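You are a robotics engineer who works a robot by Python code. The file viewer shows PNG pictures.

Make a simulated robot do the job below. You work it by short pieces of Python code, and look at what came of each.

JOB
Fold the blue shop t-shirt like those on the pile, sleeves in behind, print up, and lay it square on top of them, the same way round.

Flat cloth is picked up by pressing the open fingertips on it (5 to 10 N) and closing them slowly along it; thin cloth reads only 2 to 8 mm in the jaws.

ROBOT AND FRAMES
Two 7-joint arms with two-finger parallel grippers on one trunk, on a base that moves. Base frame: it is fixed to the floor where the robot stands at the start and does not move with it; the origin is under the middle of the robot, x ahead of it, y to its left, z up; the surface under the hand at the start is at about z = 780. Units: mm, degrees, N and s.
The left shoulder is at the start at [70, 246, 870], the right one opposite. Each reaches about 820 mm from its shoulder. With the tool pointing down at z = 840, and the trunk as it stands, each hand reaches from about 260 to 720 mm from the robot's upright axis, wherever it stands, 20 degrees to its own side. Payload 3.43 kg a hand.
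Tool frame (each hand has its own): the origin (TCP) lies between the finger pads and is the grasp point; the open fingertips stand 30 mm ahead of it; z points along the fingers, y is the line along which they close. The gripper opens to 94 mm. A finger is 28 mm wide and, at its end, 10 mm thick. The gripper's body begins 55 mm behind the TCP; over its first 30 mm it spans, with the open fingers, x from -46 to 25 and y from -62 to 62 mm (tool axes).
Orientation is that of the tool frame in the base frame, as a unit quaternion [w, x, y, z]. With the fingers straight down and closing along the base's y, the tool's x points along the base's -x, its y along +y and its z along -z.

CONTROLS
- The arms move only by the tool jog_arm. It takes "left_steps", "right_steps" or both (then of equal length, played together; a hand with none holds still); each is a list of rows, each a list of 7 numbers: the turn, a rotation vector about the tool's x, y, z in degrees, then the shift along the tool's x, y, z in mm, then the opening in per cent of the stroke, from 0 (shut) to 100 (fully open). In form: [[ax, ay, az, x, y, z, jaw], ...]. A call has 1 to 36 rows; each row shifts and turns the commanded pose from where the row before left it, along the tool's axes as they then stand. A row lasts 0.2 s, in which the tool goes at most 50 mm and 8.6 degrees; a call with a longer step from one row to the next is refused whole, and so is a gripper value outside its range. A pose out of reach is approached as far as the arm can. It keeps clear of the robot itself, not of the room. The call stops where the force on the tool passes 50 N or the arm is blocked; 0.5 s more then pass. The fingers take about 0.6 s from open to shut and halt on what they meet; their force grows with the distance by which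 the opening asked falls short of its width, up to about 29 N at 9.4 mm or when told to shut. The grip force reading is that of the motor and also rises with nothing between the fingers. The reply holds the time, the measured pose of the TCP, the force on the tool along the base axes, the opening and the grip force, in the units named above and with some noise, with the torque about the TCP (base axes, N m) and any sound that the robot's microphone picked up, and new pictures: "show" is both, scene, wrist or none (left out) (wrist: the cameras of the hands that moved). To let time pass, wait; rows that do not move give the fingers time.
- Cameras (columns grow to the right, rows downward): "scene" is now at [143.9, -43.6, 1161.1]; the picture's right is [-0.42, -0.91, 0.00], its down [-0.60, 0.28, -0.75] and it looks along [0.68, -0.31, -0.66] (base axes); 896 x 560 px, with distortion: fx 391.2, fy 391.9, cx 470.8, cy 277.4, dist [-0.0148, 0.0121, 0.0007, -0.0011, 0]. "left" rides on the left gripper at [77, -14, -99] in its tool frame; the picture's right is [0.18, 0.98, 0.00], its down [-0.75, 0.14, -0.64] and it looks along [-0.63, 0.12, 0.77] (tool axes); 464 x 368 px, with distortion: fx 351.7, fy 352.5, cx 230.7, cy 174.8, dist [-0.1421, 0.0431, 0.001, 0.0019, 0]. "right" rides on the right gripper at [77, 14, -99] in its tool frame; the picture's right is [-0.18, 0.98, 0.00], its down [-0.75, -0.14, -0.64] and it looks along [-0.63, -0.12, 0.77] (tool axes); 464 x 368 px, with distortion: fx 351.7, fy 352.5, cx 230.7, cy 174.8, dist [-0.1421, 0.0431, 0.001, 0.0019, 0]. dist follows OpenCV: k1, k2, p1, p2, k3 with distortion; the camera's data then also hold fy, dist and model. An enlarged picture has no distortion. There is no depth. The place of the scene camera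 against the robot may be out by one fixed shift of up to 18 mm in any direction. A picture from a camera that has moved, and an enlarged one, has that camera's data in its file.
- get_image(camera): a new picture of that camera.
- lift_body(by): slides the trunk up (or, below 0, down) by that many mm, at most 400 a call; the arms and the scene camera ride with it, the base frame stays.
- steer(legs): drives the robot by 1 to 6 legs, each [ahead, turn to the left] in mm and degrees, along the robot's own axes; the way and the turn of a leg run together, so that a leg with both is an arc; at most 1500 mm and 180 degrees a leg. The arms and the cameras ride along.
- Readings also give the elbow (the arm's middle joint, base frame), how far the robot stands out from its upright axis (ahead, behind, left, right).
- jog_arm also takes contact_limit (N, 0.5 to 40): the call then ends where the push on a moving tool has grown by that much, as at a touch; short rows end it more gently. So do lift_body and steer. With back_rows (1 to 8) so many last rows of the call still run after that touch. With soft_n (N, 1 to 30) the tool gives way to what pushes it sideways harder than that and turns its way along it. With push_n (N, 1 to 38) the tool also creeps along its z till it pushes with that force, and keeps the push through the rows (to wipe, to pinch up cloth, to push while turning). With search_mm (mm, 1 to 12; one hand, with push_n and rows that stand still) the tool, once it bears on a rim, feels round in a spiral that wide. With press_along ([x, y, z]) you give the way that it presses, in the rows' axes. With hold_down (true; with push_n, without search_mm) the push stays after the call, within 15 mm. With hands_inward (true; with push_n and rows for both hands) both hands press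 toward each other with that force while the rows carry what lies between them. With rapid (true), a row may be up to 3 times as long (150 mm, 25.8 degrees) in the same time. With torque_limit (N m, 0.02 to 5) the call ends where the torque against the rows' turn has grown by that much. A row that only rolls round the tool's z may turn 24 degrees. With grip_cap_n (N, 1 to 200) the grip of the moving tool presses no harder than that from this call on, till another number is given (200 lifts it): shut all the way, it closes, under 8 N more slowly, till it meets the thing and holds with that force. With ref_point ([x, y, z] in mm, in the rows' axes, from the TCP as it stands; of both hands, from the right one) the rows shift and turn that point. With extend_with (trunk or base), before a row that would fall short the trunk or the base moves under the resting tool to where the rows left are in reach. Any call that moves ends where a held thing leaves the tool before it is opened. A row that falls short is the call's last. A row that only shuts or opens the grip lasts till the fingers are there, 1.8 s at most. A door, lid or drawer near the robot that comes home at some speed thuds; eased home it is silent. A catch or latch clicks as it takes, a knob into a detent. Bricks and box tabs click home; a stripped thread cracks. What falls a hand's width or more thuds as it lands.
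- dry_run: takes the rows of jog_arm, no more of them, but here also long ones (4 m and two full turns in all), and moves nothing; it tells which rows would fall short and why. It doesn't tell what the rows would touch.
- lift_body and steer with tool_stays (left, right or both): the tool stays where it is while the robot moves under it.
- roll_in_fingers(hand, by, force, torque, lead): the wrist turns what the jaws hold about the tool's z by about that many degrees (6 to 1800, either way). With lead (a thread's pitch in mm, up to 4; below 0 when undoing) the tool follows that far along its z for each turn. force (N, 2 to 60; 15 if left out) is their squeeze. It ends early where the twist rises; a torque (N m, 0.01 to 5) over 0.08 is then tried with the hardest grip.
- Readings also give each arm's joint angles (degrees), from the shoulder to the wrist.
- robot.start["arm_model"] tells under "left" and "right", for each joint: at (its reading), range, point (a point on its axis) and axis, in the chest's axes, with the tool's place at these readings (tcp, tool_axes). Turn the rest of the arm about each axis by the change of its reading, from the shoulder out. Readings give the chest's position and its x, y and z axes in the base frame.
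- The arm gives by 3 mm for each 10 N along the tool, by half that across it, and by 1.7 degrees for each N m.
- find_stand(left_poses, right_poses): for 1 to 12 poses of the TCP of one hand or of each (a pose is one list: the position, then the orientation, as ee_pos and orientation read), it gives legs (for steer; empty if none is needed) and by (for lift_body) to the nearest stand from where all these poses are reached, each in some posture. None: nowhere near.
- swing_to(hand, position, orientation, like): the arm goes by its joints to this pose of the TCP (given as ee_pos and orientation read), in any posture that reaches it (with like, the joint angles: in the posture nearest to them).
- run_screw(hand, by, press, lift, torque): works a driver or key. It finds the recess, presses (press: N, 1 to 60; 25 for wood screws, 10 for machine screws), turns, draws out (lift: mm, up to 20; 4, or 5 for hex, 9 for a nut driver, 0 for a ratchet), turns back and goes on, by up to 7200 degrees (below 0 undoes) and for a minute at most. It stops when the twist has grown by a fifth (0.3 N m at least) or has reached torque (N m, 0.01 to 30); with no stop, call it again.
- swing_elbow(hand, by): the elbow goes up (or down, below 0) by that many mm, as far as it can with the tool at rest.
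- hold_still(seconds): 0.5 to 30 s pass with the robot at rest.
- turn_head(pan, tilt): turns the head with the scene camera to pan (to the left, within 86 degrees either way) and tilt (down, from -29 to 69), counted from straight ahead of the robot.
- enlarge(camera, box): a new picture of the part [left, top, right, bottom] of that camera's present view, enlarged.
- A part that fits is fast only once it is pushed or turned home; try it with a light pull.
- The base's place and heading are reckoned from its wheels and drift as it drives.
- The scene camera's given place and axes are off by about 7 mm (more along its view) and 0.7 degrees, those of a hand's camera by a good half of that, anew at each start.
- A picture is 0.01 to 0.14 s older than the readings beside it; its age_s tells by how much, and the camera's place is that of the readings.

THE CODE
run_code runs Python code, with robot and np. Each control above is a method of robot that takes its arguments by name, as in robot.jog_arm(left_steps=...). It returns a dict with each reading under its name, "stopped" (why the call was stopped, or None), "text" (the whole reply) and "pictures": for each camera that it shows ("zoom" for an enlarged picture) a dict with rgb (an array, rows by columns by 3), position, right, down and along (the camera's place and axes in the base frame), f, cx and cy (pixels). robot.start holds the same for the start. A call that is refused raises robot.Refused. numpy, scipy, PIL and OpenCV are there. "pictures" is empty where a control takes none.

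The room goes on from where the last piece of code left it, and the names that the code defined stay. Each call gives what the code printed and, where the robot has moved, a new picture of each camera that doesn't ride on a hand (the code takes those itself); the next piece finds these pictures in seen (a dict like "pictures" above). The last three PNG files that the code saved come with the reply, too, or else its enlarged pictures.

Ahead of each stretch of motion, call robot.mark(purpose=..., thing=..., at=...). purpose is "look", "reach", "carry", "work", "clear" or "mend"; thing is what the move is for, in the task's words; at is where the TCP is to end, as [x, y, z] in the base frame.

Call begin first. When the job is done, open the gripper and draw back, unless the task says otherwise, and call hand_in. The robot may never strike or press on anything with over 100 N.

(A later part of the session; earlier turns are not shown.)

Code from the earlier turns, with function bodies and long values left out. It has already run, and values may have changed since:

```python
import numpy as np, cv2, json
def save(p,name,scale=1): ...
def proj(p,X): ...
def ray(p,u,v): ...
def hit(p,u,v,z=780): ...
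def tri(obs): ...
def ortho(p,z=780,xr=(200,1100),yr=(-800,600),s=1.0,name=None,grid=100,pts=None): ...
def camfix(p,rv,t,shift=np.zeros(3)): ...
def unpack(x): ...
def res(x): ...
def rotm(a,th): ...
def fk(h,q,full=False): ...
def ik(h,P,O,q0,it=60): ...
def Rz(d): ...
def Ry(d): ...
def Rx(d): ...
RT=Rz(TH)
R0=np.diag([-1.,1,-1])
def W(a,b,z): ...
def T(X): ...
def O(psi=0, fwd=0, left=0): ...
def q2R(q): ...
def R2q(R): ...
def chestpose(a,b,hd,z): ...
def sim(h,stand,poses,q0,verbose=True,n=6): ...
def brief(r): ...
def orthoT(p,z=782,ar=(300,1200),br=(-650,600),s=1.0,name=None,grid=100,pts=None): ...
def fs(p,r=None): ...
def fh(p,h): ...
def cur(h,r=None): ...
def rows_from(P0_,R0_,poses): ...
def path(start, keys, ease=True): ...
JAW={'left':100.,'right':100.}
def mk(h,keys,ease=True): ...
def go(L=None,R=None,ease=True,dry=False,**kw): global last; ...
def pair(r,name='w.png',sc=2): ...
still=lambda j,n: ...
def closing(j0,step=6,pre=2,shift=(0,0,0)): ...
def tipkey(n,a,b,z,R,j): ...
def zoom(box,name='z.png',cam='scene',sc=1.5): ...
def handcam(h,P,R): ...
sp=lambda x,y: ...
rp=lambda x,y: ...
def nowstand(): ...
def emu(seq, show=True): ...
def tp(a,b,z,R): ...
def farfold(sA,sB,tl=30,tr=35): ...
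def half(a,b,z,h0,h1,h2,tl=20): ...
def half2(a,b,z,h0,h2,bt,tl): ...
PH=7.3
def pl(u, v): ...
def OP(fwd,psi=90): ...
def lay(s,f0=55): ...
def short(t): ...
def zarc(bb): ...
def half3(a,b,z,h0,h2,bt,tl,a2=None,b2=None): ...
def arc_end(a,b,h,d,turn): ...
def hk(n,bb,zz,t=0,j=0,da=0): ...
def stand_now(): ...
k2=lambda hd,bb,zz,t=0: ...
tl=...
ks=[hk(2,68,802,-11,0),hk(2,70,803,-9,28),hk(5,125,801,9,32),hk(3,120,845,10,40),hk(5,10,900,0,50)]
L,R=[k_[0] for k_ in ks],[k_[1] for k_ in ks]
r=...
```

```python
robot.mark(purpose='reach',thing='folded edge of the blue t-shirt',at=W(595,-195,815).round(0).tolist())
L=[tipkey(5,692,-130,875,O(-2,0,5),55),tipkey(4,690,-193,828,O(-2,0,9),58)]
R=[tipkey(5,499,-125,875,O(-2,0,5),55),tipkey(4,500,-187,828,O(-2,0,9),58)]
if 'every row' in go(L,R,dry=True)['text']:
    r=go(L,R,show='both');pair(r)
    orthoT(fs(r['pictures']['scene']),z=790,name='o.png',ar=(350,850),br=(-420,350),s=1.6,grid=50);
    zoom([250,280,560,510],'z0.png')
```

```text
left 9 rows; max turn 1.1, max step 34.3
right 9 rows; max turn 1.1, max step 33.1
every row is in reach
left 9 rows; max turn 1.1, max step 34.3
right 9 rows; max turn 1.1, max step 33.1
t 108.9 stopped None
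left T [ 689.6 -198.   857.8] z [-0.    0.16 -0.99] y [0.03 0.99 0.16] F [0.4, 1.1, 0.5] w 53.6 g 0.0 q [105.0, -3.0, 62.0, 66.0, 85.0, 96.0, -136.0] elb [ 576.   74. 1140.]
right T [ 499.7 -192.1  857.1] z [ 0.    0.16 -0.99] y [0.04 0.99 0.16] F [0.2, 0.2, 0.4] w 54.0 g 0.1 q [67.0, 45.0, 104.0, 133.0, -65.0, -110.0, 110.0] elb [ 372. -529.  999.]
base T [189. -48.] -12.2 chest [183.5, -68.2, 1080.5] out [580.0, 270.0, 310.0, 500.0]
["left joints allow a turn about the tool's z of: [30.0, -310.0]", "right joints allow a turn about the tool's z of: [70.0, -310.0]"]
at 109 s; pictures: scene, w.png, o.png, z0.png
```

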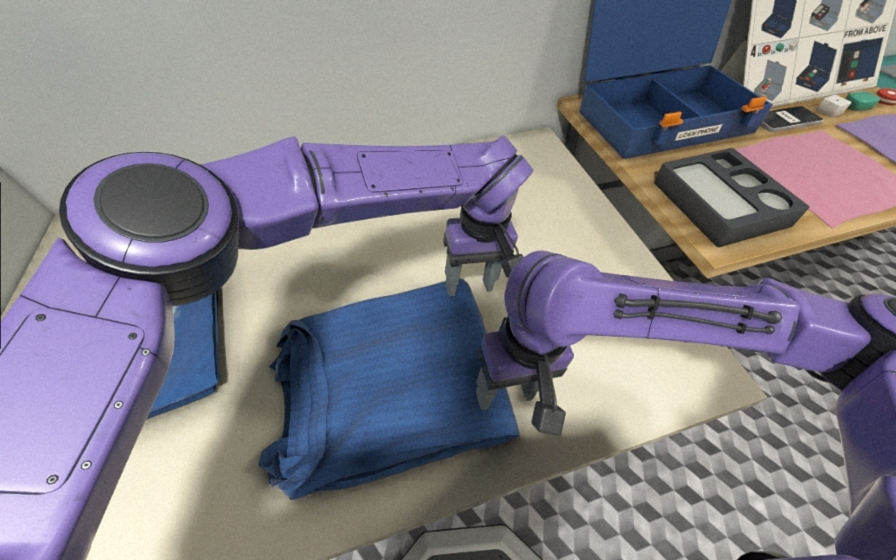

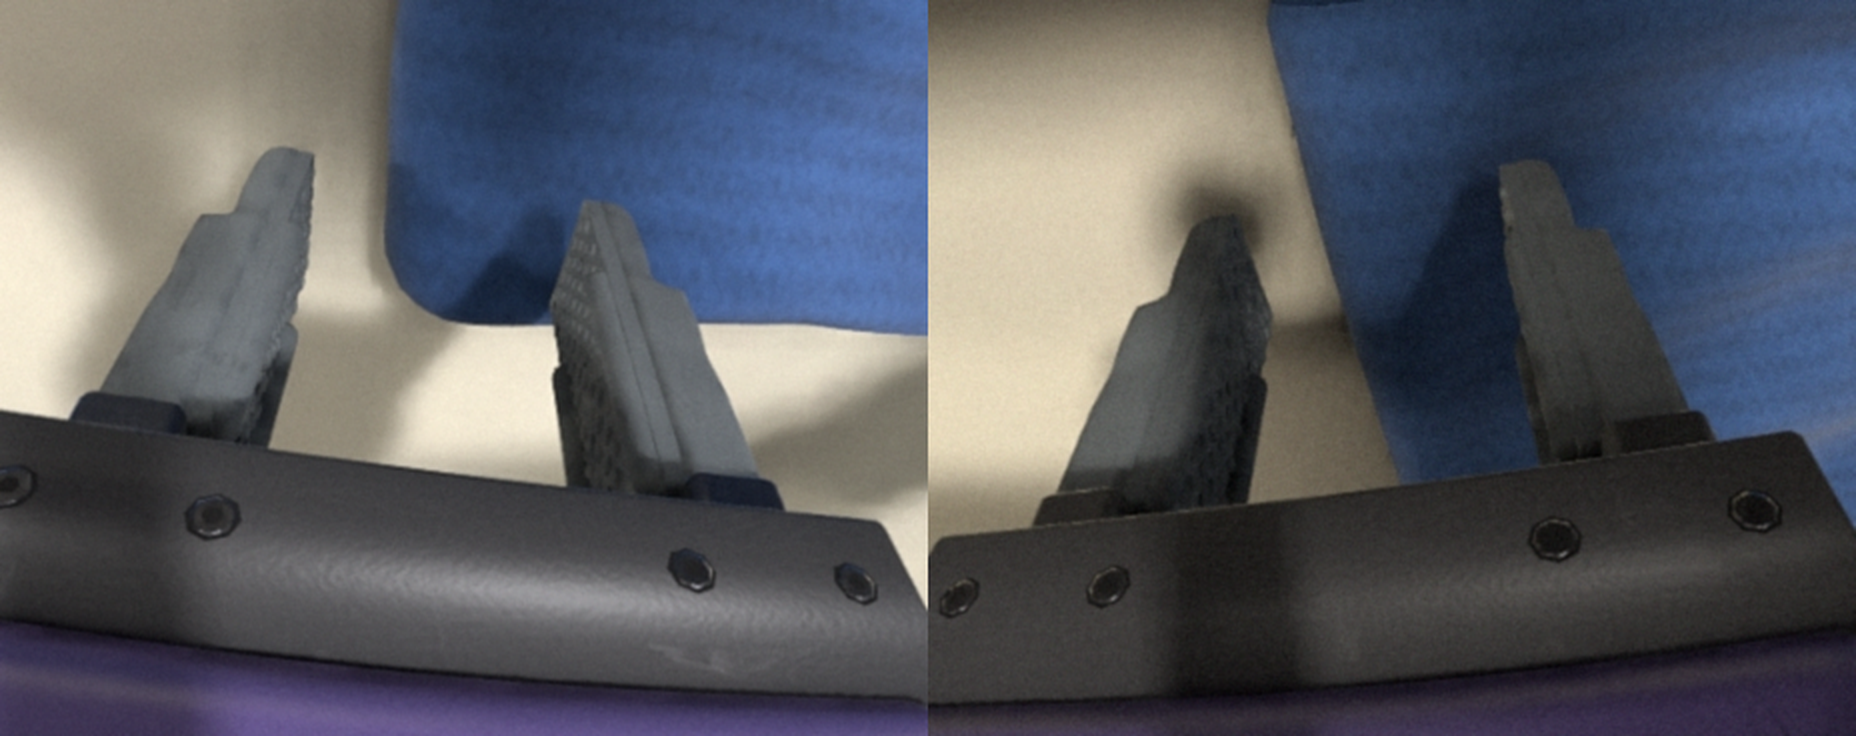

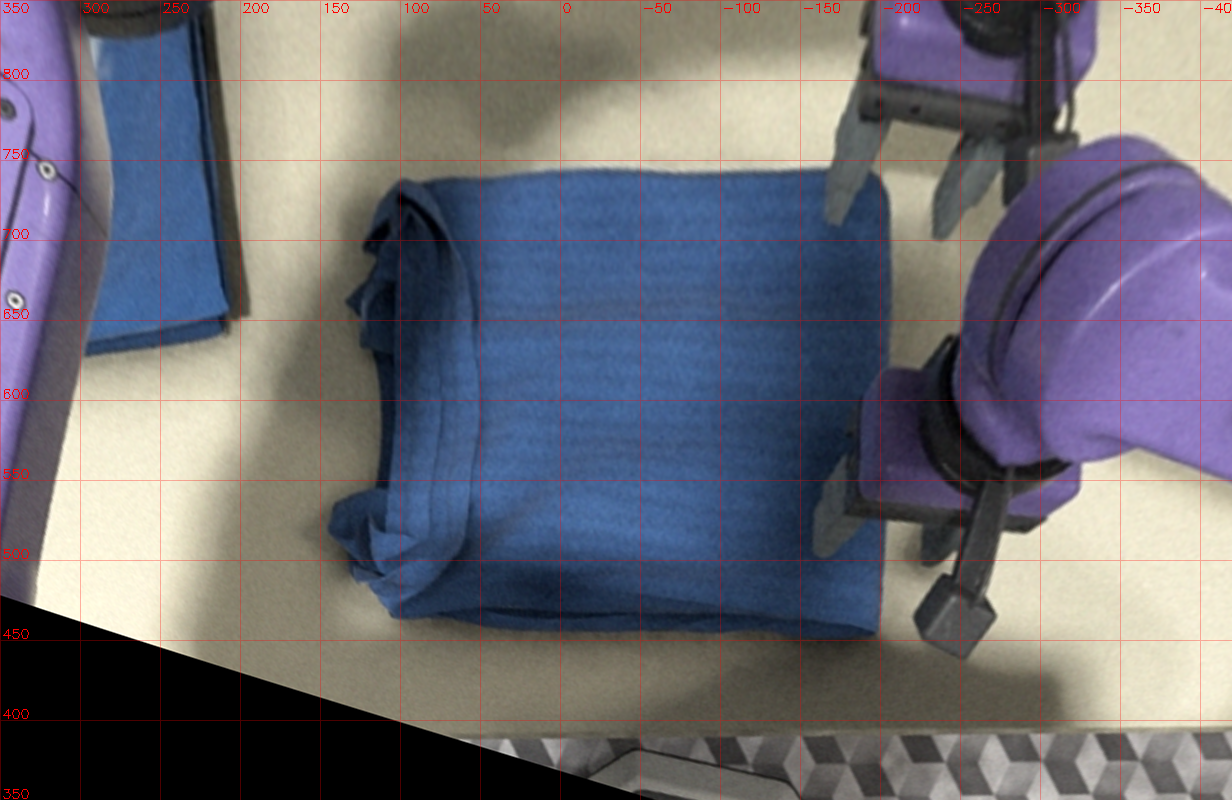

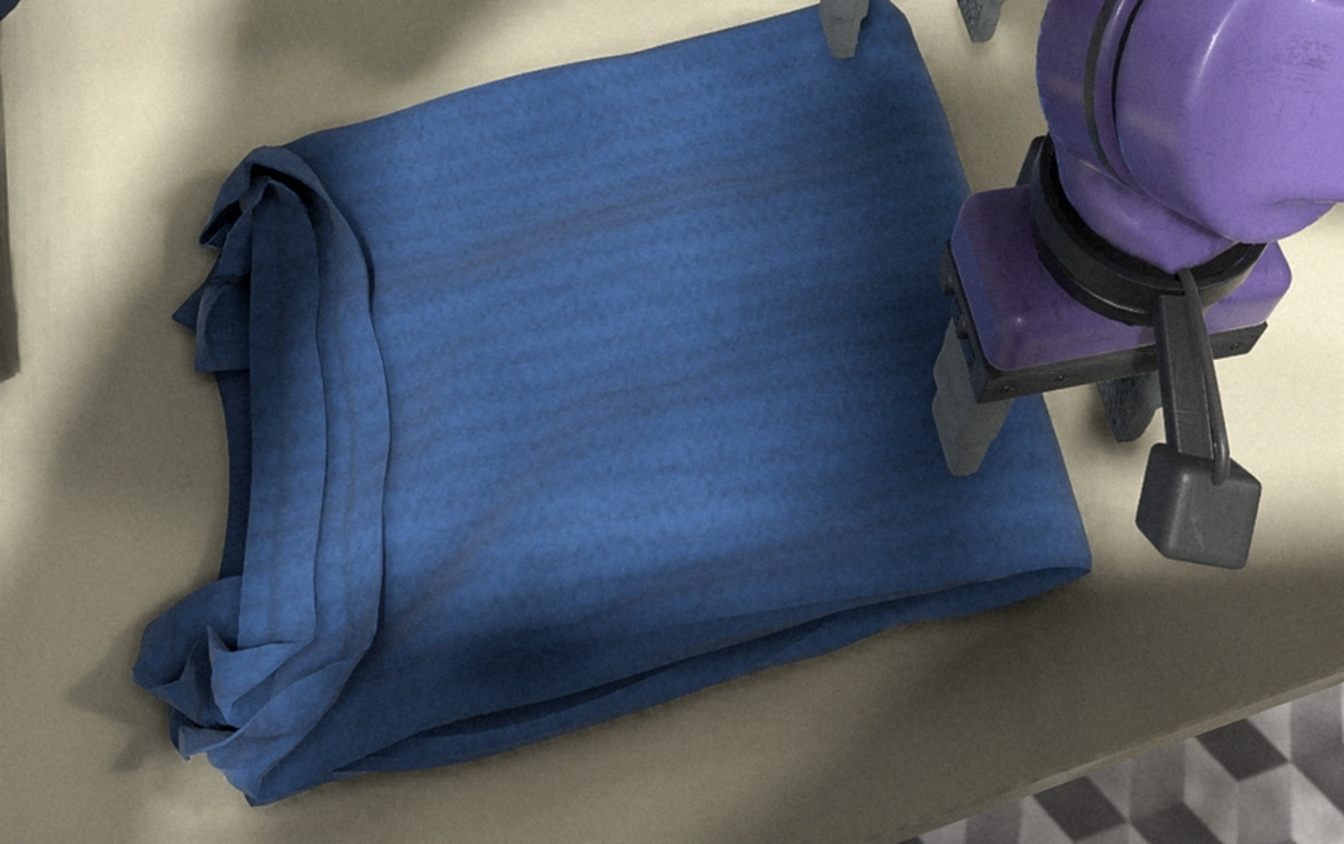

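```python
L=[tipkey(4,690,-193,793,O(-2,0,8),58)]
R=[tipkey(4,500,-187,793,O(-2,0,8),58)]
r=go(L,R)
rows=still(58,6)+[[0,0,0,0,0,0,j] for j in (52,46,40,34,29)]
r=robot.jog_arm(left_steps=rows,right_steps=rows,push_n=6,show='wrist');last=r;JAW.update(left=29,right=29);brief(r);pair(r)
zoom([440,340,580,460],'z0.png')
```

```text
left 4 rows; max turn 0.3, max step 8.8
right 4 rows; max turn 0.2, max step 8.6
t 110.2 stopped None
left T [ 689.8 -197.6  822.6] z [ 0.    0.14 -0.99] y [0.03 0.99 0.14] F [0.8, 0.0, 0.8] w 53.6 g 0.0 q [101.0, -3.0, 62.0, 66.0, 83.0, 92.0, -134.0] elb [ 580.   74. 1121.]
right T [ 500.  -191.3  822.6] z [-0.    0.14 -0.99] y [0.04 0.99 0.14] F [-0.3, -0.2, 0.4] w 54.0 g 0.2 q [62.0, 44.0, 102.0, 131.0, -72.0, -109.0, 109.0] elb [ 368. -525.  980.]
base T [189. -48.] -12.2 chest [183.6, -68.7, 1080.9] out [580.0, 270.0, 310.0, 490.0]
["left joints allow a turn about the tool's z of: [30.0, -310.0]", "right joints allow a turn about the tool's z of: [70.0, -300.0]"]
t 112.9 stopped None
left T [ 689.  -194.9  815.2] z [ 0.01  0.14 -0.99] y [0.03 0.99 0.14] F [1.3, 0.4, 6.8] w 27.7 g 3.0 q [100.0, -3.0, 61.0, 66.0, 83.0, 91.0, -133.0] elb [ 581.   74. 1117.]
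right T [ 499.1 -188.9  815.9] z [-0.    0.14 -0.99] y [0.04 0.99 0.14] F [0.2, 1.0, 6.5] w 28.5 g 4.0 q [62.0, 44.0, 101.0, 130.0, -74.0, -108.0, 108.0] elb [ 367. -524.  977.]
base T [189. -48.] -12.2 chest [182.5, -67.7, 1080.9] out [580.0, 270.0, 310.0, 490.0]
['left_mean force: [0.64, 0.13, 3.02]', 'right_mean force: [-0.06, 0.11, 2.74]', "left joints allow a turn about the tool's z of: [30.0, -310.0]", "right joints allow a turn about the tool's z of: [70.0, -300.0]"]
at 114 s; pictures: scene, w.png, z0.png
```

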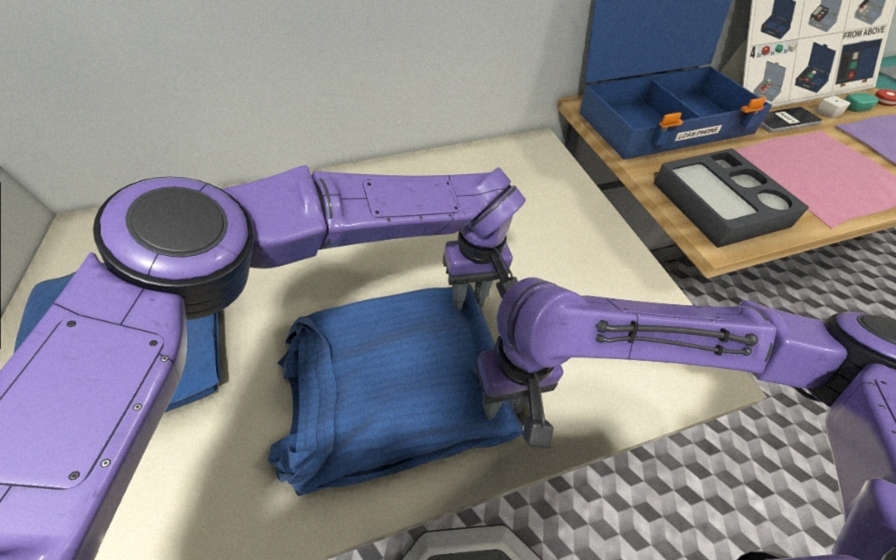

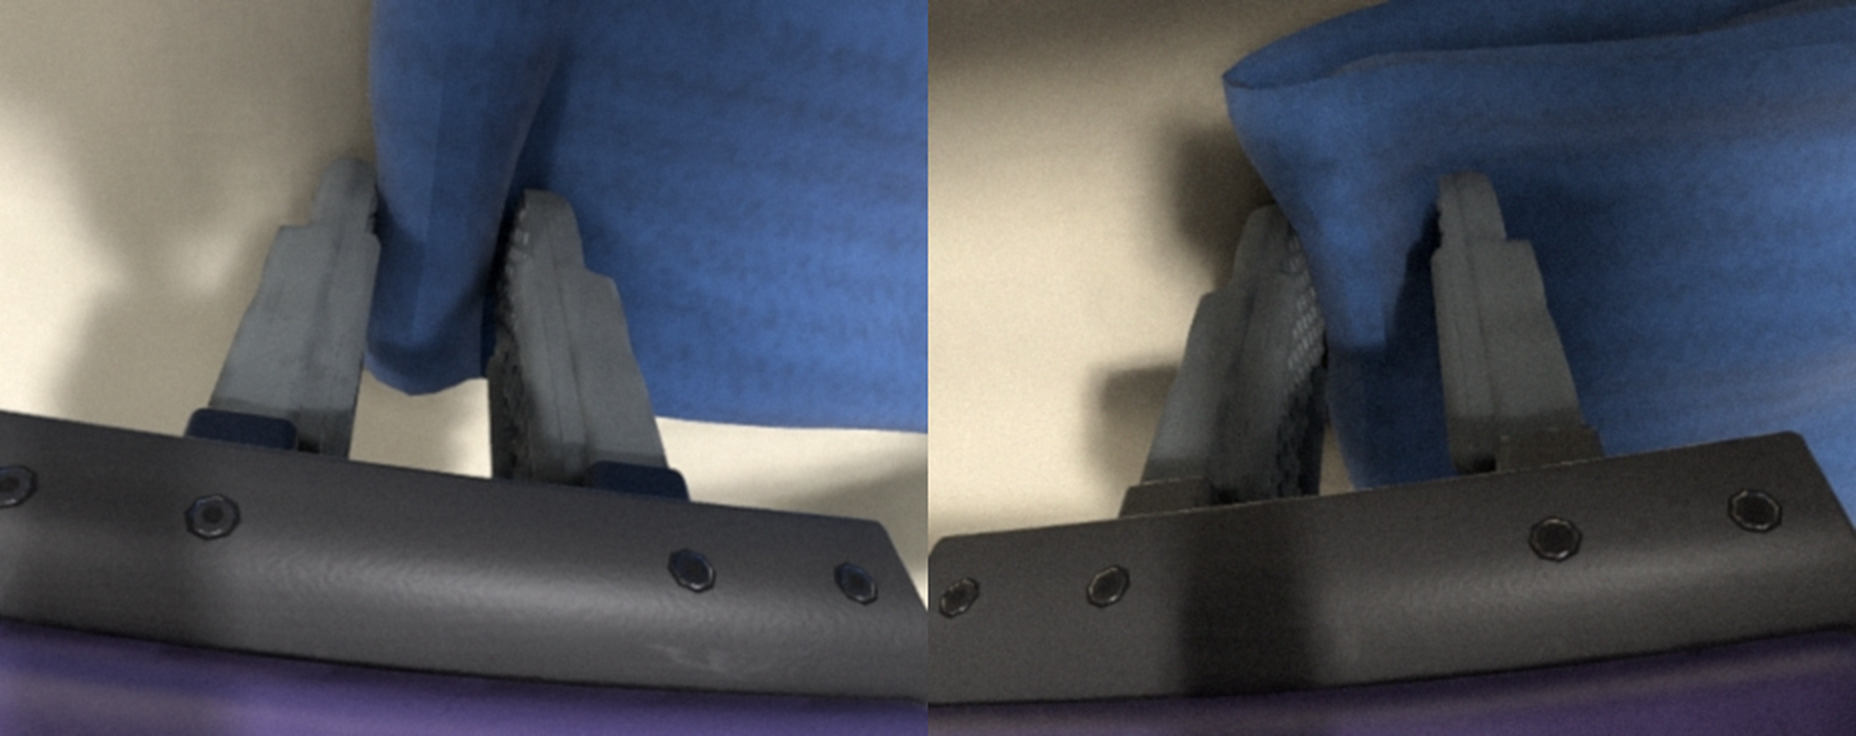

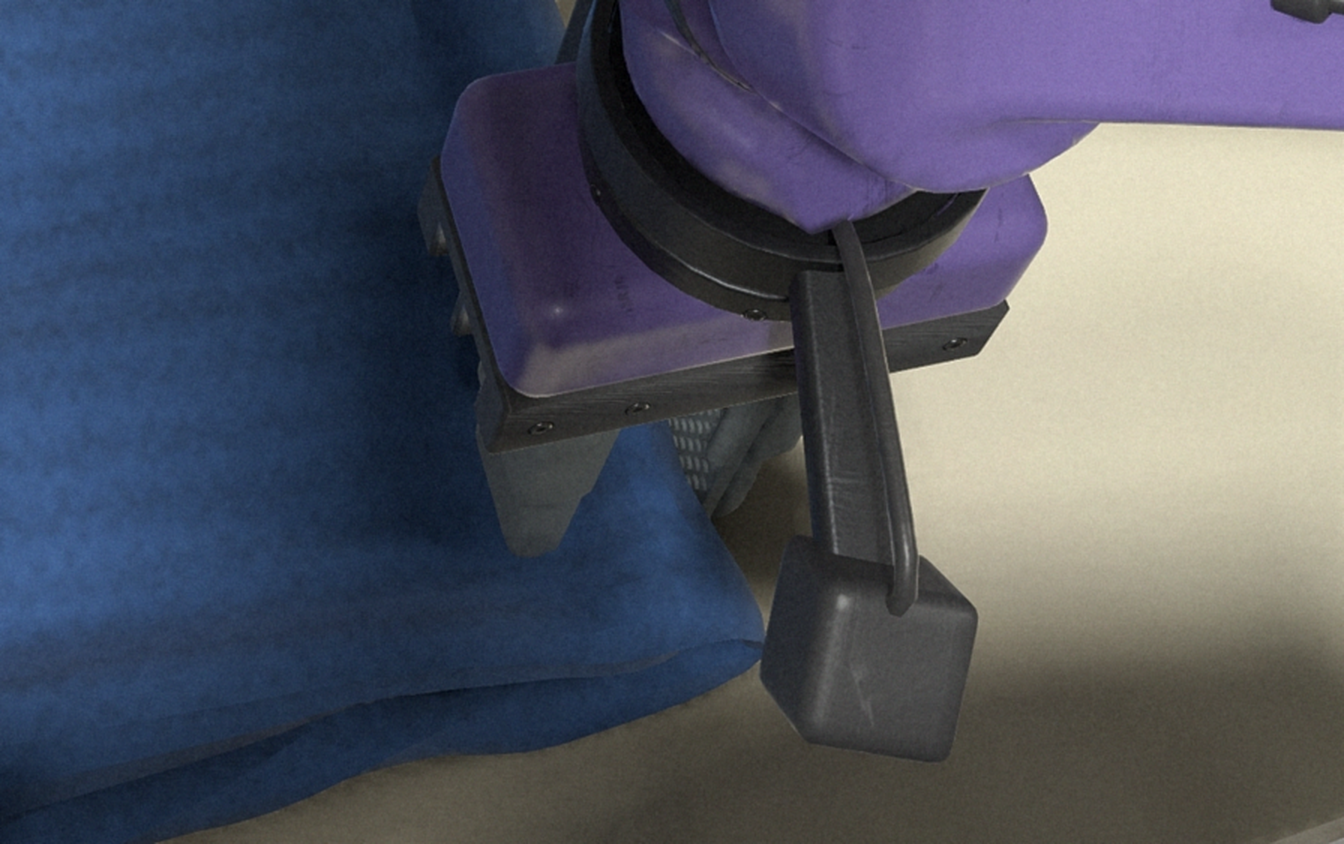

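```python
rows=[[0,0,0,0,0,0,j] for j in (24,19,14,9,4,0,0)]
r=robot.jog_arm(left_steps=rows,right_steps=rows,push_n=5,show='wrist');last=r;JAW.update(left=0,right=0);brief(r);pair(r)
```

```text
t 115.5 stopped None
left T [ 689.  -195.   818.3] z [ 0.    0.13 -0.99] y [0.03 0.99 0.13] F [1.0, 0.9, 7.2] w 7.6 g 25.8 q [100.0, -3.0, 62.0, 67.0, 83.0, 91.0, -133.0] elb [ 581.   76. 1118.]
right T [ 499.2 -189.5  818.4] z [ 0.    0.15 -0.99] y [0.03 0.99 0.15] F [0.4, 0.4, 5.5] w 11.8 g 25.0 q [62.0, 44.0, 101.0, 131.0, -74.0, -107.0, 108.0] elb [ 367. -525.  979.]
base T [189. -48.] -12.2 chest [182.6, -67.6, 1080.8] out [580.0, 270.0, 310.0, 490.0]
['left_mean force: [0.73, 0.36, 7.1]', 'right_mean force: [0.43, 0.96, 7.05]', "left joints allow a turn about the tool's z of: [30.0, -310.0]", "right joints allow a turn about the tool's z of: [70.0, -290.0]"]
at 116 s; pictures: scene, w.png
```

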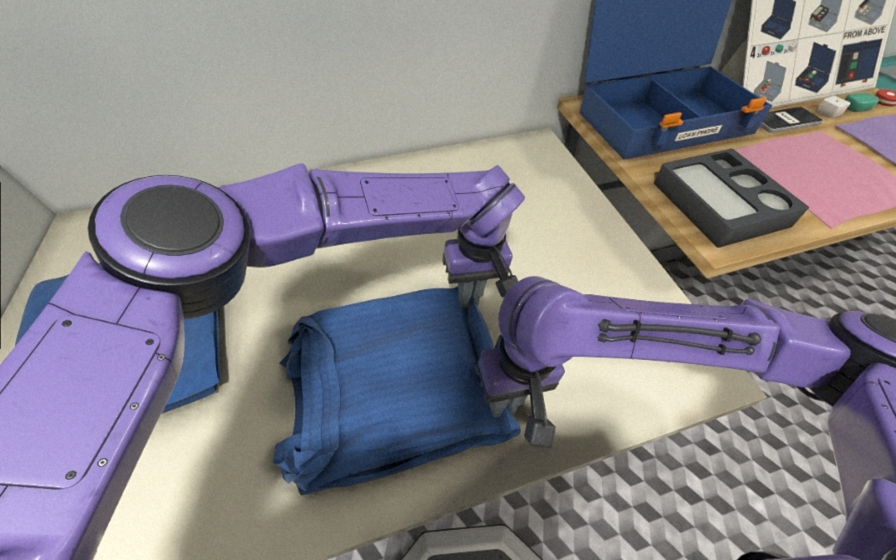

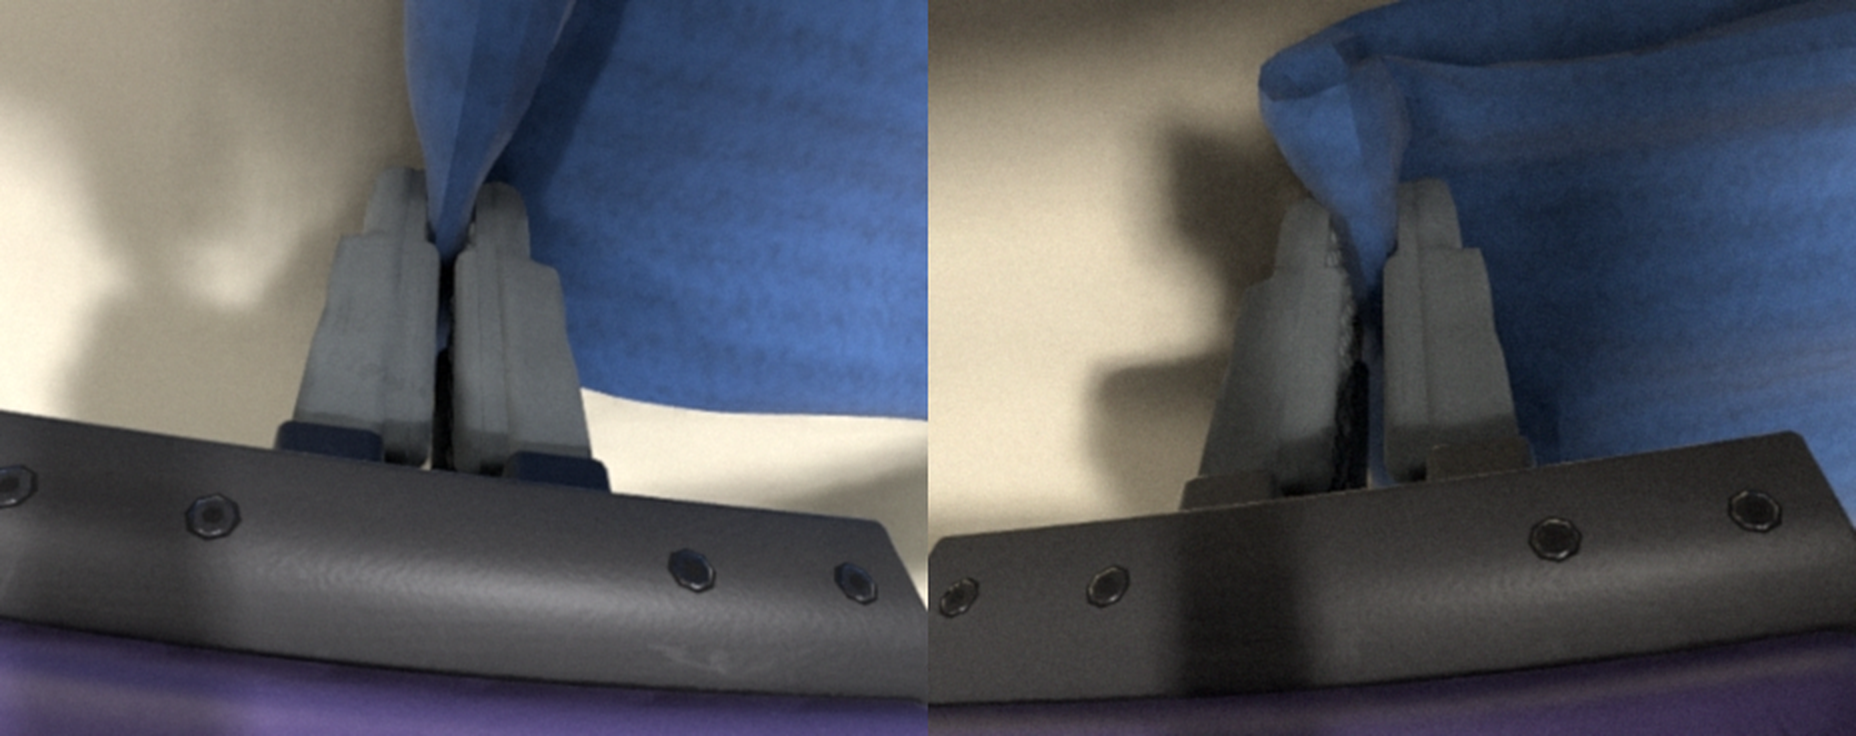

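```python
s=stand_now();print(s)
def pk(c,dr,z,f,hw=95):
    # c: middle between the tips (a,b); dr: way the print faces (deg); f: fingers lean that way
    R=RT@Rz(dr)@Ry(-f)@Rz(90)@R0;n=Rz(dr)[:2,:2]@np.array([0,hw])
    return tp(*(np.array(c)+n),z,R),tp(*(np.array(c)-n),z,R)
print([T(x[0]).round(1) for x in pk((594,-188),-91.7,789,-8)],(RT.T@pk((594,-188),-91.7,789,-8)[0][1]).round(2))
def plan(sF,sB,zc,f=50,rel=(480,20)):
    s0=(s[0],s[1],s[2],s[3]);s1=(s[0],s[1],s[2],zc)
    c=np.array(s[:2])+Rz(s[2])[:2,:2]@np.array(rel);dr=s[2]+PH-sF[2]
    dz=zc-s[3]
    seq=[(s0,*pk((594,-150),-91,900,-4)),(s0,*pk((596,-100),-90,1000,0)),(s0,*pk((600,-80),-88,1075,5))]
    if dz==0: seq+=[(s0,*pk((605,-80),-82,1130,10))]
    seq+=[(s1,*pk((630,-105),-62,1170,20)),(s1,*pk(c,dr,1175,35))]
    sF=(*sF,zc);sB=(*sB,zc)
    seq+=[(sF,*pk(pl(200,0),PH,1170,45)),(sF,*pk(pl(345,0),PH,1135,f)),(sF,*pk(pl(275,0),PH,1078,f)),(sF,*pk(pl(190,0),PH,1008,f)),(sB,*pk(pl(190,0),PH,1008,f)),(sB,*pk(pl(115,0),PH,938,55)),(sB,*pk(pl(20,0),PH,828,62)),(sB,*pk(pl(-40,0),PH,835,62))]
    return seq
def simseq(seq,h):
    q=np.array(last[h+'_joint angles']);i=1 if h=='left' else 2
    for k_ in seq: q=sim(h,k_[0],[k_[i]],q)
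for sF,sB,zc in (((285,15,30),(200,-34,30),1080),((285,15,30),(200,-34,30),1180),((290,0,25),(200,-42,25),1180),((300,0,25),(210,-42,25),1080)):
    seq=plan(sF,sB,zc);print(sF,sB,zc,short(emu(seq,False)))
simseq(plan((285,15,30),(200,-34,30),1180),'left');simseq(plan((285,15,30),(200,-34,30),1180),'right')
```

```text
(np.float64(188.32512726040088), np.float64(-49.45873474275109), -12.200000000000001, np.float64(1080.8))
[array([ 688.8, -195. ,  818.7]), array([ 498.9, -189.4,  818.7])] [[-1.    0.03  0.  ]
 [ 0.03  0.99  0.14]
 [ 0.    0.14 -0.99]]
(285, 15, 30) (200, -34, 30) 1080 OK
(285, 15, 30) (200, -34, 30) 1180 OK
(290, 0, 25) (200, -42, 25) 1180 OK
(300, 0, 25) (210, -42, 25) 1080 OK
left [ 689. -154.  930.] err 0 0 q [ 113.   10.   67.   81.   86.   96. -135.] elb [ 578.  143. 1185.] d 514
left [ 691. -100. 1030.] err 0 0 q [ 124.   22.   69.   88.   89.  103. -142.] elb [ 557.  208. 1230.] d 492
left [ 695.  -74. 1105.] err 0 0 q [ 131.   27.   71.   86.   92.  109. -147.] elb [ 538.  236. 1250.] d 499
left [ 709.  -51. 1198.] err 0 0 q [ 128.   41.   75.   99.   90.   92. -111.] elb [ 531.  302. 1320.] d 452
left [ 702.  -44. 1200.] err 0 0 q [132.  49.  75. 116.  74.  81. -68.] elb [ 511.  336. 1316.] d 385
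left [ 788.  445. 1191.] err 0 0 q [119.  39.  75.  90.  72.  63. -74.] elb [ 331.  509. 1291.] d 485
left [ 930.  464. 1154.] err 0 0 q [104.  12.  80.  45.  80.  53. -90.] elb [ 452.  431. 1243.] d 600
left [ 861.  455. 1097.] err 0 0 q [106.  30.  73.  77.  66.  47. -66.] elb [ 387.  495. 1243.] d 525
left [ 777.  444. 1027.] err 0 0 q [104.  44.  68. 102.  46.  44. -46.] elb [ 323.  533. 1224.] d 442
left [ 777.  444. 1027.] err 0 0 q [ 99.  30.  71.  73.  68.  37. -67.] elb [ 303.  452. 1211.] d 539
left [701. 434. 955.] err 0 0 q [ 91.  46.  71.  94.  31.  33. -37.] elb [ 237.  488. 1173.] d 470
left [604. 422. 842.] err 0 0 q [ 58.  58.  86. 104. -21.  31.  -7.] elb [ 153.  489. 1085.] d 432
left [545. 414. 849.] err 0 0 q [ 54.  68.  87. 115. -28.  33.  -4.] elb [ 101.  492. 1100.] d 385
right [ 499. -150.  930.] err 0 0 q [  84.   32.  102.  128.  -48. -118.  124.] elb [ 431. -487. 1060.] d 329
right [ 501. -100. 1030.] err 0 0 q [ 103.   19.  103.  115.  -27. -124.  131.] elb [ 459. -426. 1153.] d 386
right [ 505.  -81. 1105.] err 0 0 q [ 118.   11.  102.  102.  -11. -133.  131.] elb [ 446. -387. 1221.] d 440
right [ 541. -141. 1198.] err 0 0 q [ 117.   15.  100.  106.  -10. -151.  114.] elb [ 442. -406. 1315.] d 426
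right [ 593. -199. 1200.] err 0 0 q [ 106.   25.  107.  115.  -29. -162.   88.] elb [ 441. -454. 1263.] d 385
right [ 812.  257. 1191.] err 0 0 q [  82.   11.  122.   92.  -77. -162.   55.] elb [ 734.  -46. 1157.] d 477
right [ 954.  275. 1154.] err 0 0 q [  80.   10.  123.   69. -122. -115.    9.] elb [ 732.  -43. 1147.] d 550
right [ 885.  266. 1097.] err 0 0 q [  69.   13.  122.   87. -119. -128.   24.] elb [ 728.  -63. 1093.] d 494
right [ 801.  255. 1027.] err 0 0 q [  57.   13.  118.  101. -120. -140.   40.] elb [ 705.  -75. 1035.] d 443
right [ 801.  255. 1027.] err 0 0 q [  69.    9.  114.   77. -128. -114.   23.] elb [ 631.  -92. 1085.] d 526
right [725. 246. 955.] err 0 0 q [  58.   10.  106.   88. -136. -121.   38.] elb [ 612. -106. 1035.] d 490
right [629. 233. 842.] err 0 0 q [  46.    5.   92.   86. -150. -125.   55.] elb [ 564. -104.  979.] d 498
right [569. 226. 849.] err 0 0 q [  39.    2.   94.   91. -151. -136.   59.] elb [ 533. -105.  954.] d 482
at 116 s; pictures: scene
```

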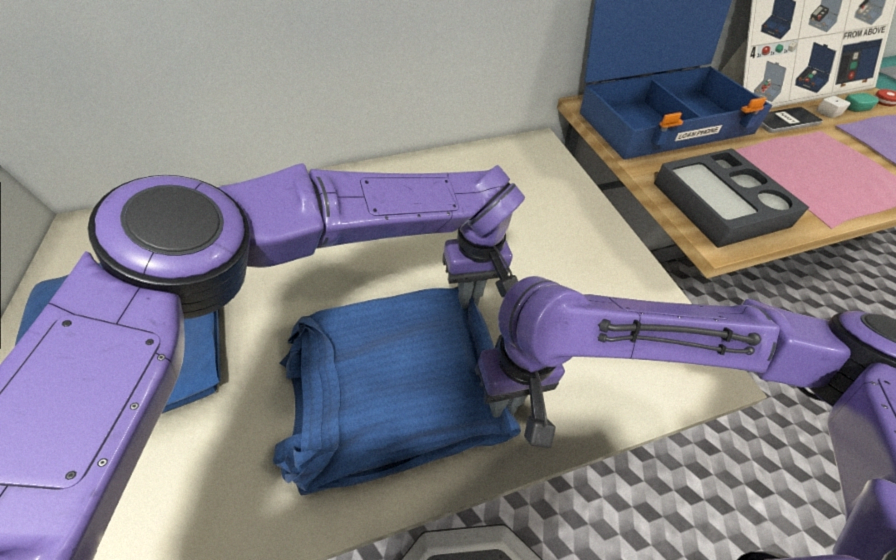

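```python
for sF,d,zc,f in (((310,-45,28),0,1180,55),((310,-45,28),120,1180,55),((310,-45,24),100,1180,60),((300,-45,26),100,1180,65),((315,-45,25),0,1180,55)):
    sB=(*arc_end(*sF,-d,0)[:2],sF[2])
    seq=plan(sF,sB,zc,f,rel=(500,60));print(sF,d,zc,f,short(emu(seq,False)))
simseq(plan((310,-45,26),(*arc_end(310,-45,26,-110,0)[:2],26),1180,58,rel=(500,60)),'left')
```

```text
(310, -45, 28) 0 1180 55 OK
(310, -45, 28) 120 1180 55 OK
(310, -45, 24) 100 1180 60 OK
(300, -45, 26) 100 1180 65 OK
(315, -45, 25) 0 1180 55 r:13/the arm would meet the/16.0
left [ 689. -154.  930.] err 0 0 q [ 113.   10.   67.   81.   86.   96. -135.] elb [ 578.  143. 1185.] d 514
left [ 691. -100. 1030.] err 0 0 q [ 124.   22.   69.   88.   89.  103. -142.] elb [ 557.  208. 1230.] d 492
left [ 695.  -74. 1105.] err 0 0 q [ 131.   27.   71.   86.   92.  109. -147.] elb [ 538.  236. 1250.] d 499
left [ 709.  -51. 1198.] err 0 0 q [ 128.   41.   75.   99.   90.   92. -111.] elb [ 531.  302. 1320.] d 452
left [ 724.   -6. 1200.] err 0 0 q [133.  53.  73. 115.  73.  83. -70.] elb [ 501.  356. 1306.] d 387
left [ 788.  445. 1191.] err 0 0 q [121.  53.  73.  94.  74.  65. -83.] elb [ 326.  475. 1275.] d 471
left [ 928.  463. 1151.] err 0 0 q [104.  33.  77.  64.  75.  40. -80.] elb [ 433.  438. 1238.] d 560
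left [ 858.  454. 1094.] err 0 0 q [105.  48.  73.  88.  58.  37. -60.] elb [ 367.  476. 1225.] d 490
left [ 774.  443. 1024.] err 0 0 q [ 99.  64.  71. 108.  36.  36. -44.] elb [ 294.  496. 1194.] d 414
left [ 774.  443. 1024.] err 0 0 q [ 98.  45.  69.  78.  63.  25. -61.] elb [ 287.  423. 1201.] d 523
left [701. 434. 955.] err 0 0 q [ 92.  57.  69.  93.  42.  26. -47.] elb [ 231.  443. 1175.] d 472
left [604. 422. 842.] err 0 0 q [ 48.  68.  98. 102. -20.  20.  -4.] elb [ 146.  436. 1093.] d 441
left [545. 414. 849.] err 0 0 q [ 39.  78. 103. 112. -32.  21.   6.] elb [  97.  434. 1117.] d 398
at 116 s; pictures: scene
```

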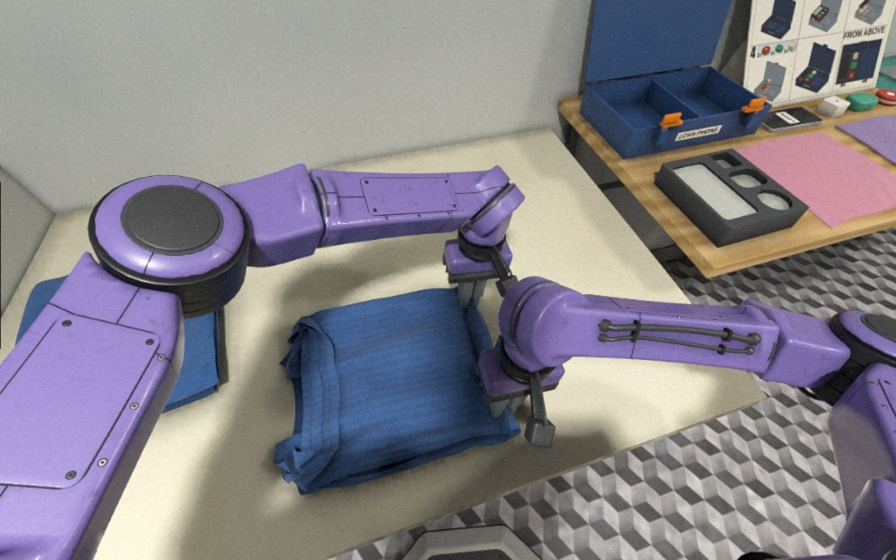

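```python
robot.mark(purpose='carry',thing='folded blue t-shirt onto the pile',at=W(*pl(20,0),830).round(0).tolist())
def pkeys(lst,j=0):
    L=[];R=[]
    for it in lst:
        n,c,dr,z,f=it[:5];jj=it[5] if len(it)>5 else j
        l,r_=pk(c,dr,z,f);L.append((n,l[0],l[1],jj));R.append((n,r_[0],r_[1],jj))
    return L,R
L,R=pkeys([(2,(594,-186),-91.7,808,-7),(5,(594,-155),-91.5,900,-4),(5,(596,-110),-91,1000,0),(5,(600,-85),-90,1065,4)])
if 'every row' in go(L,R,dry=True)['text']:
    r=go(L,R,show='both');pair(r)
```

```text
left 17 rows; max turn 0.8, max step 23.7
right 17 rows; max turn 0.8, max step 23.6
every row is in reach
left 17 rows; max turn 0.8, max step 23.7
right 17 rows; max turn 0.8, max step 23.6
t 119.6 stopped None
left T [ 697.2  -84.8 1092.3] z [-0.   -0.07 -1.  ] y [ 0.    1.   -0.07] F [0.4, 0.3, -0.7] w 7.2 g 25.9 q [129.0, 25.0, 71.0, 85.0, 91.0, 109.0, -148.0] elb [ 544.  224. 1246.]
right T [ 507.5  -81.8 1091.9] z [-0.01 -0.07 -1.  ] y [ 0.    1.   -0.07] F [0.8, 0.5, -1.0] w 11.0 g 23.5 q [116.0, 12.0, 102.0, 104.0, -14.0, -130.0, 131.0] elb [ 449. -392. 1213.]
base T [189. -48.] -12.2 chest [183.8, -68.4, 1080.3] out [560.0, 270.0, 420.0, 330.0]
["left joints allow a turn about the tool's z of: [20.0, -320.0]", "right joints allow a turn about the tool's z of: [100.0, -330.0]"]
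at 120 s; pictures: scene, w.png
```

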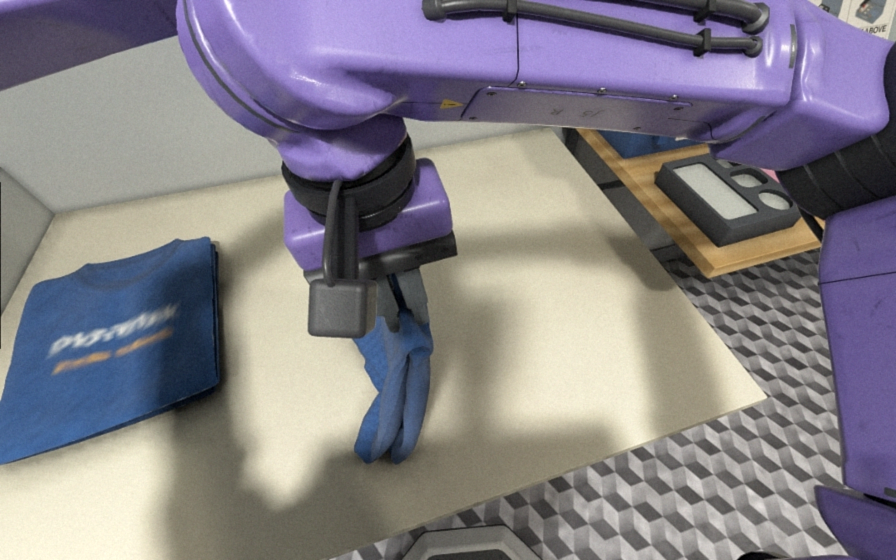

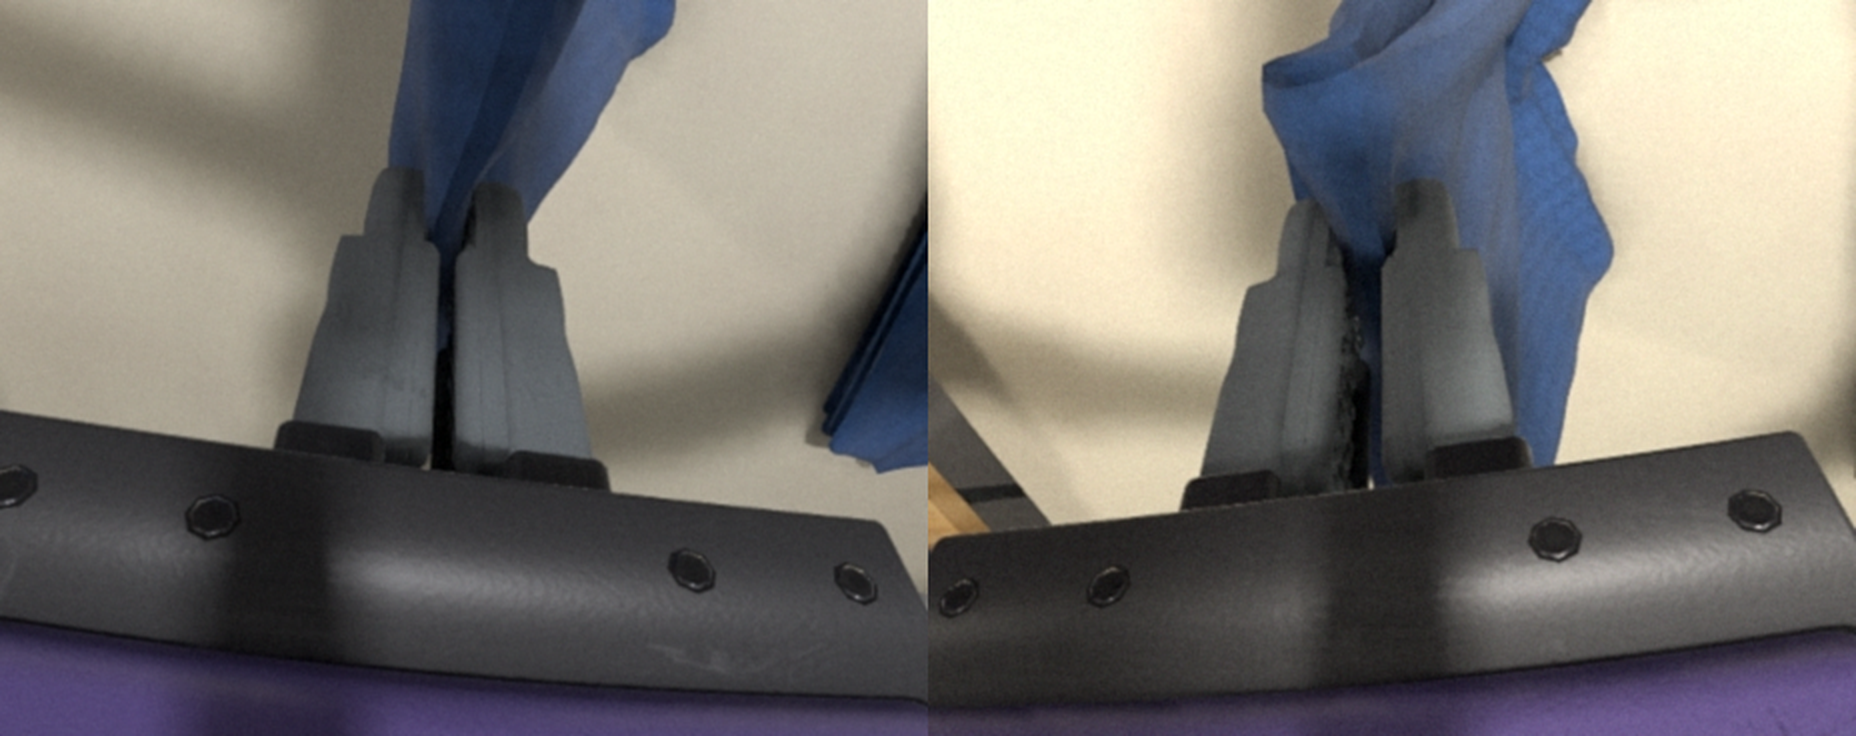

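```python
r=robot.lift_body(by=115);last=r;brief(r)
s=stand_now();sF=(290,-50,25)
rel=Rz(-sF[2])[:2,:2]@(pl(300,0)-np.array(sF[:2]));c=np.array(s[:2])+Rz(s[2])[:2,:2]@rel;dr=s[2]+PH-sF[2];print(rel,c,dr)
L,R=pkeys([(7,(690,-100),-66,1180,20),(7,(830,-112),-42,1180,42),(5,c,dr,1178,55)])
if 'every row' in go(L,R,dry=True)['text']:
    r=go(L,R,show='both');pair(r)
```

```text
t 122.3 stopped None
left T [ 697.8  -84.6 1205.9] z [-0.   -0.07 -1.  ] y [ 0.    1.   -0.07] F [0.1, 0.1, -0.3] w 7.2 g 25.8 q [129.0, 25.0, 71.0, 85.0, 92.0, 109.0, -148.0] elb [ 544.  224. 1361.]
right T [ 508.1  -81.7 1205.7] z [-0.01 -0.07 -1.  ] y [ 0.    1.   -0.07] F [0.3, 0.0, -1.2] w 11.0 g 23.4 q [116.0, 12.0, 102.0, 103.0, -14.0, -130.0, 132.0] elb [ 450. -392. 1326.]
base T [189. -48.] -12.2 chest [184.0, -68.3, 1194.8] out [560.0, 270.0, 420.0, 330.0]
[747.43613329 110.992936  ] [943.7982699  -99.48430679] -29.900000000000002
left 19 rows; max turn 4.6, max step 20.0
right 19 rows; max turn 4.6, max step 25.9
every row is in reach
left 19 rows; max turn 4.6, max step 20.0
right 19 rows; max turn 4.6, max step 25.9
t 127.1 stopped None
left T [ 968.8   -5.4 1196.3] z [ 0.71 -0.41 -0.57] y [-0.5   0.28 -0.82] F [-1.4, -1.6, 0.5] w 7.2 g 25.1 q [110.0, 38.0, 77.0, 70.0, 75.0, 48.0, -82.0] elb [ 571.  279. 1272.]
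right T [ 874.5 -170.3 1197. ] z [ 0.71 -0.41 -0.57] y [-0.5   0.28 -0.82] F [2.3, 1.7, -1.4] w 8.0 g 25.6 q [100.0, -5.0, 95.0, 53.0, -106.0, -102.0, 16.0] elb [ 491. -312. 1249.]
base T [189. -48.] -12.2 chest [183.4, -68.5, 1195.4] out [790.0, 270.0, 480.0, 310.0]
["left joints allow a turn about the tool's z of: [90.0, -280.0]", "right joints allow a turn about the tool's z of: [160.0, -190.0]"]
at 127 s; pictures: scene, w.png
```

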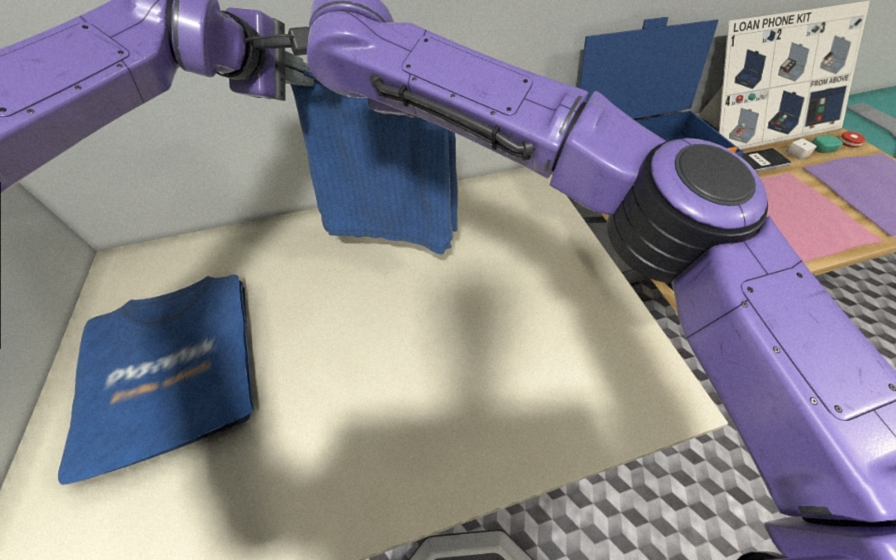

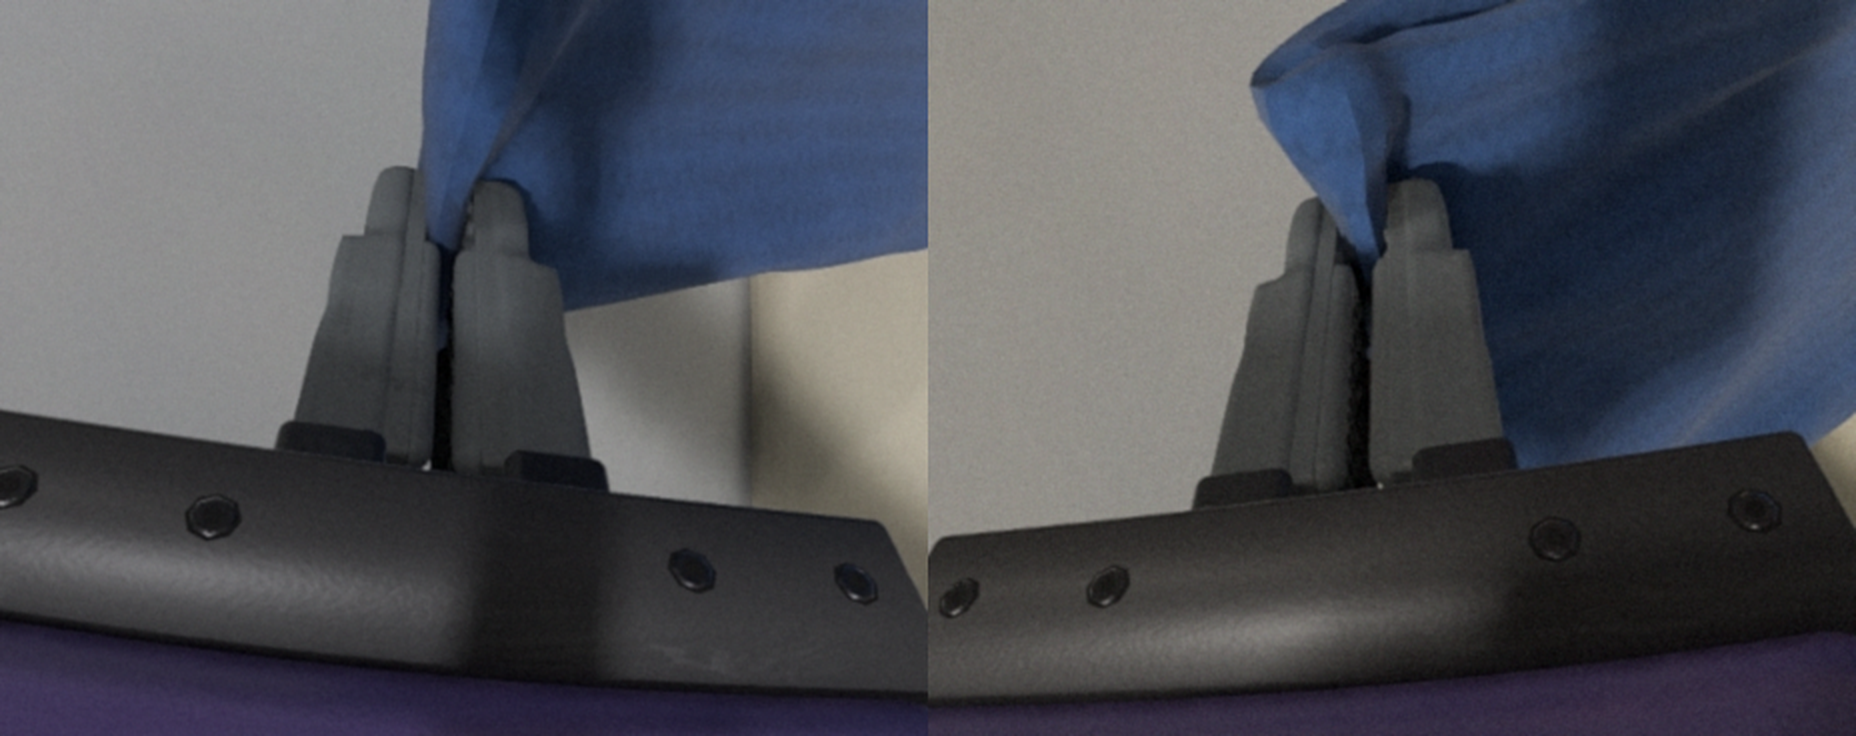

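```python
Zh=zoom([250,40,500,280],'z0.png');Zp=zoom([30,250,290,500],'z1.png')
Sp=fs(Zp)
orthoT(Sp,z=808,name='o.png',ar=(570,1030),br=(140,580),s=2,grid=50,pts=[pl(0,-140),pl(0,140),pl(340,-140),pl(340,140)]);
```

```text
at 130 s; pictures: z0.png, z1.png, o.png
```

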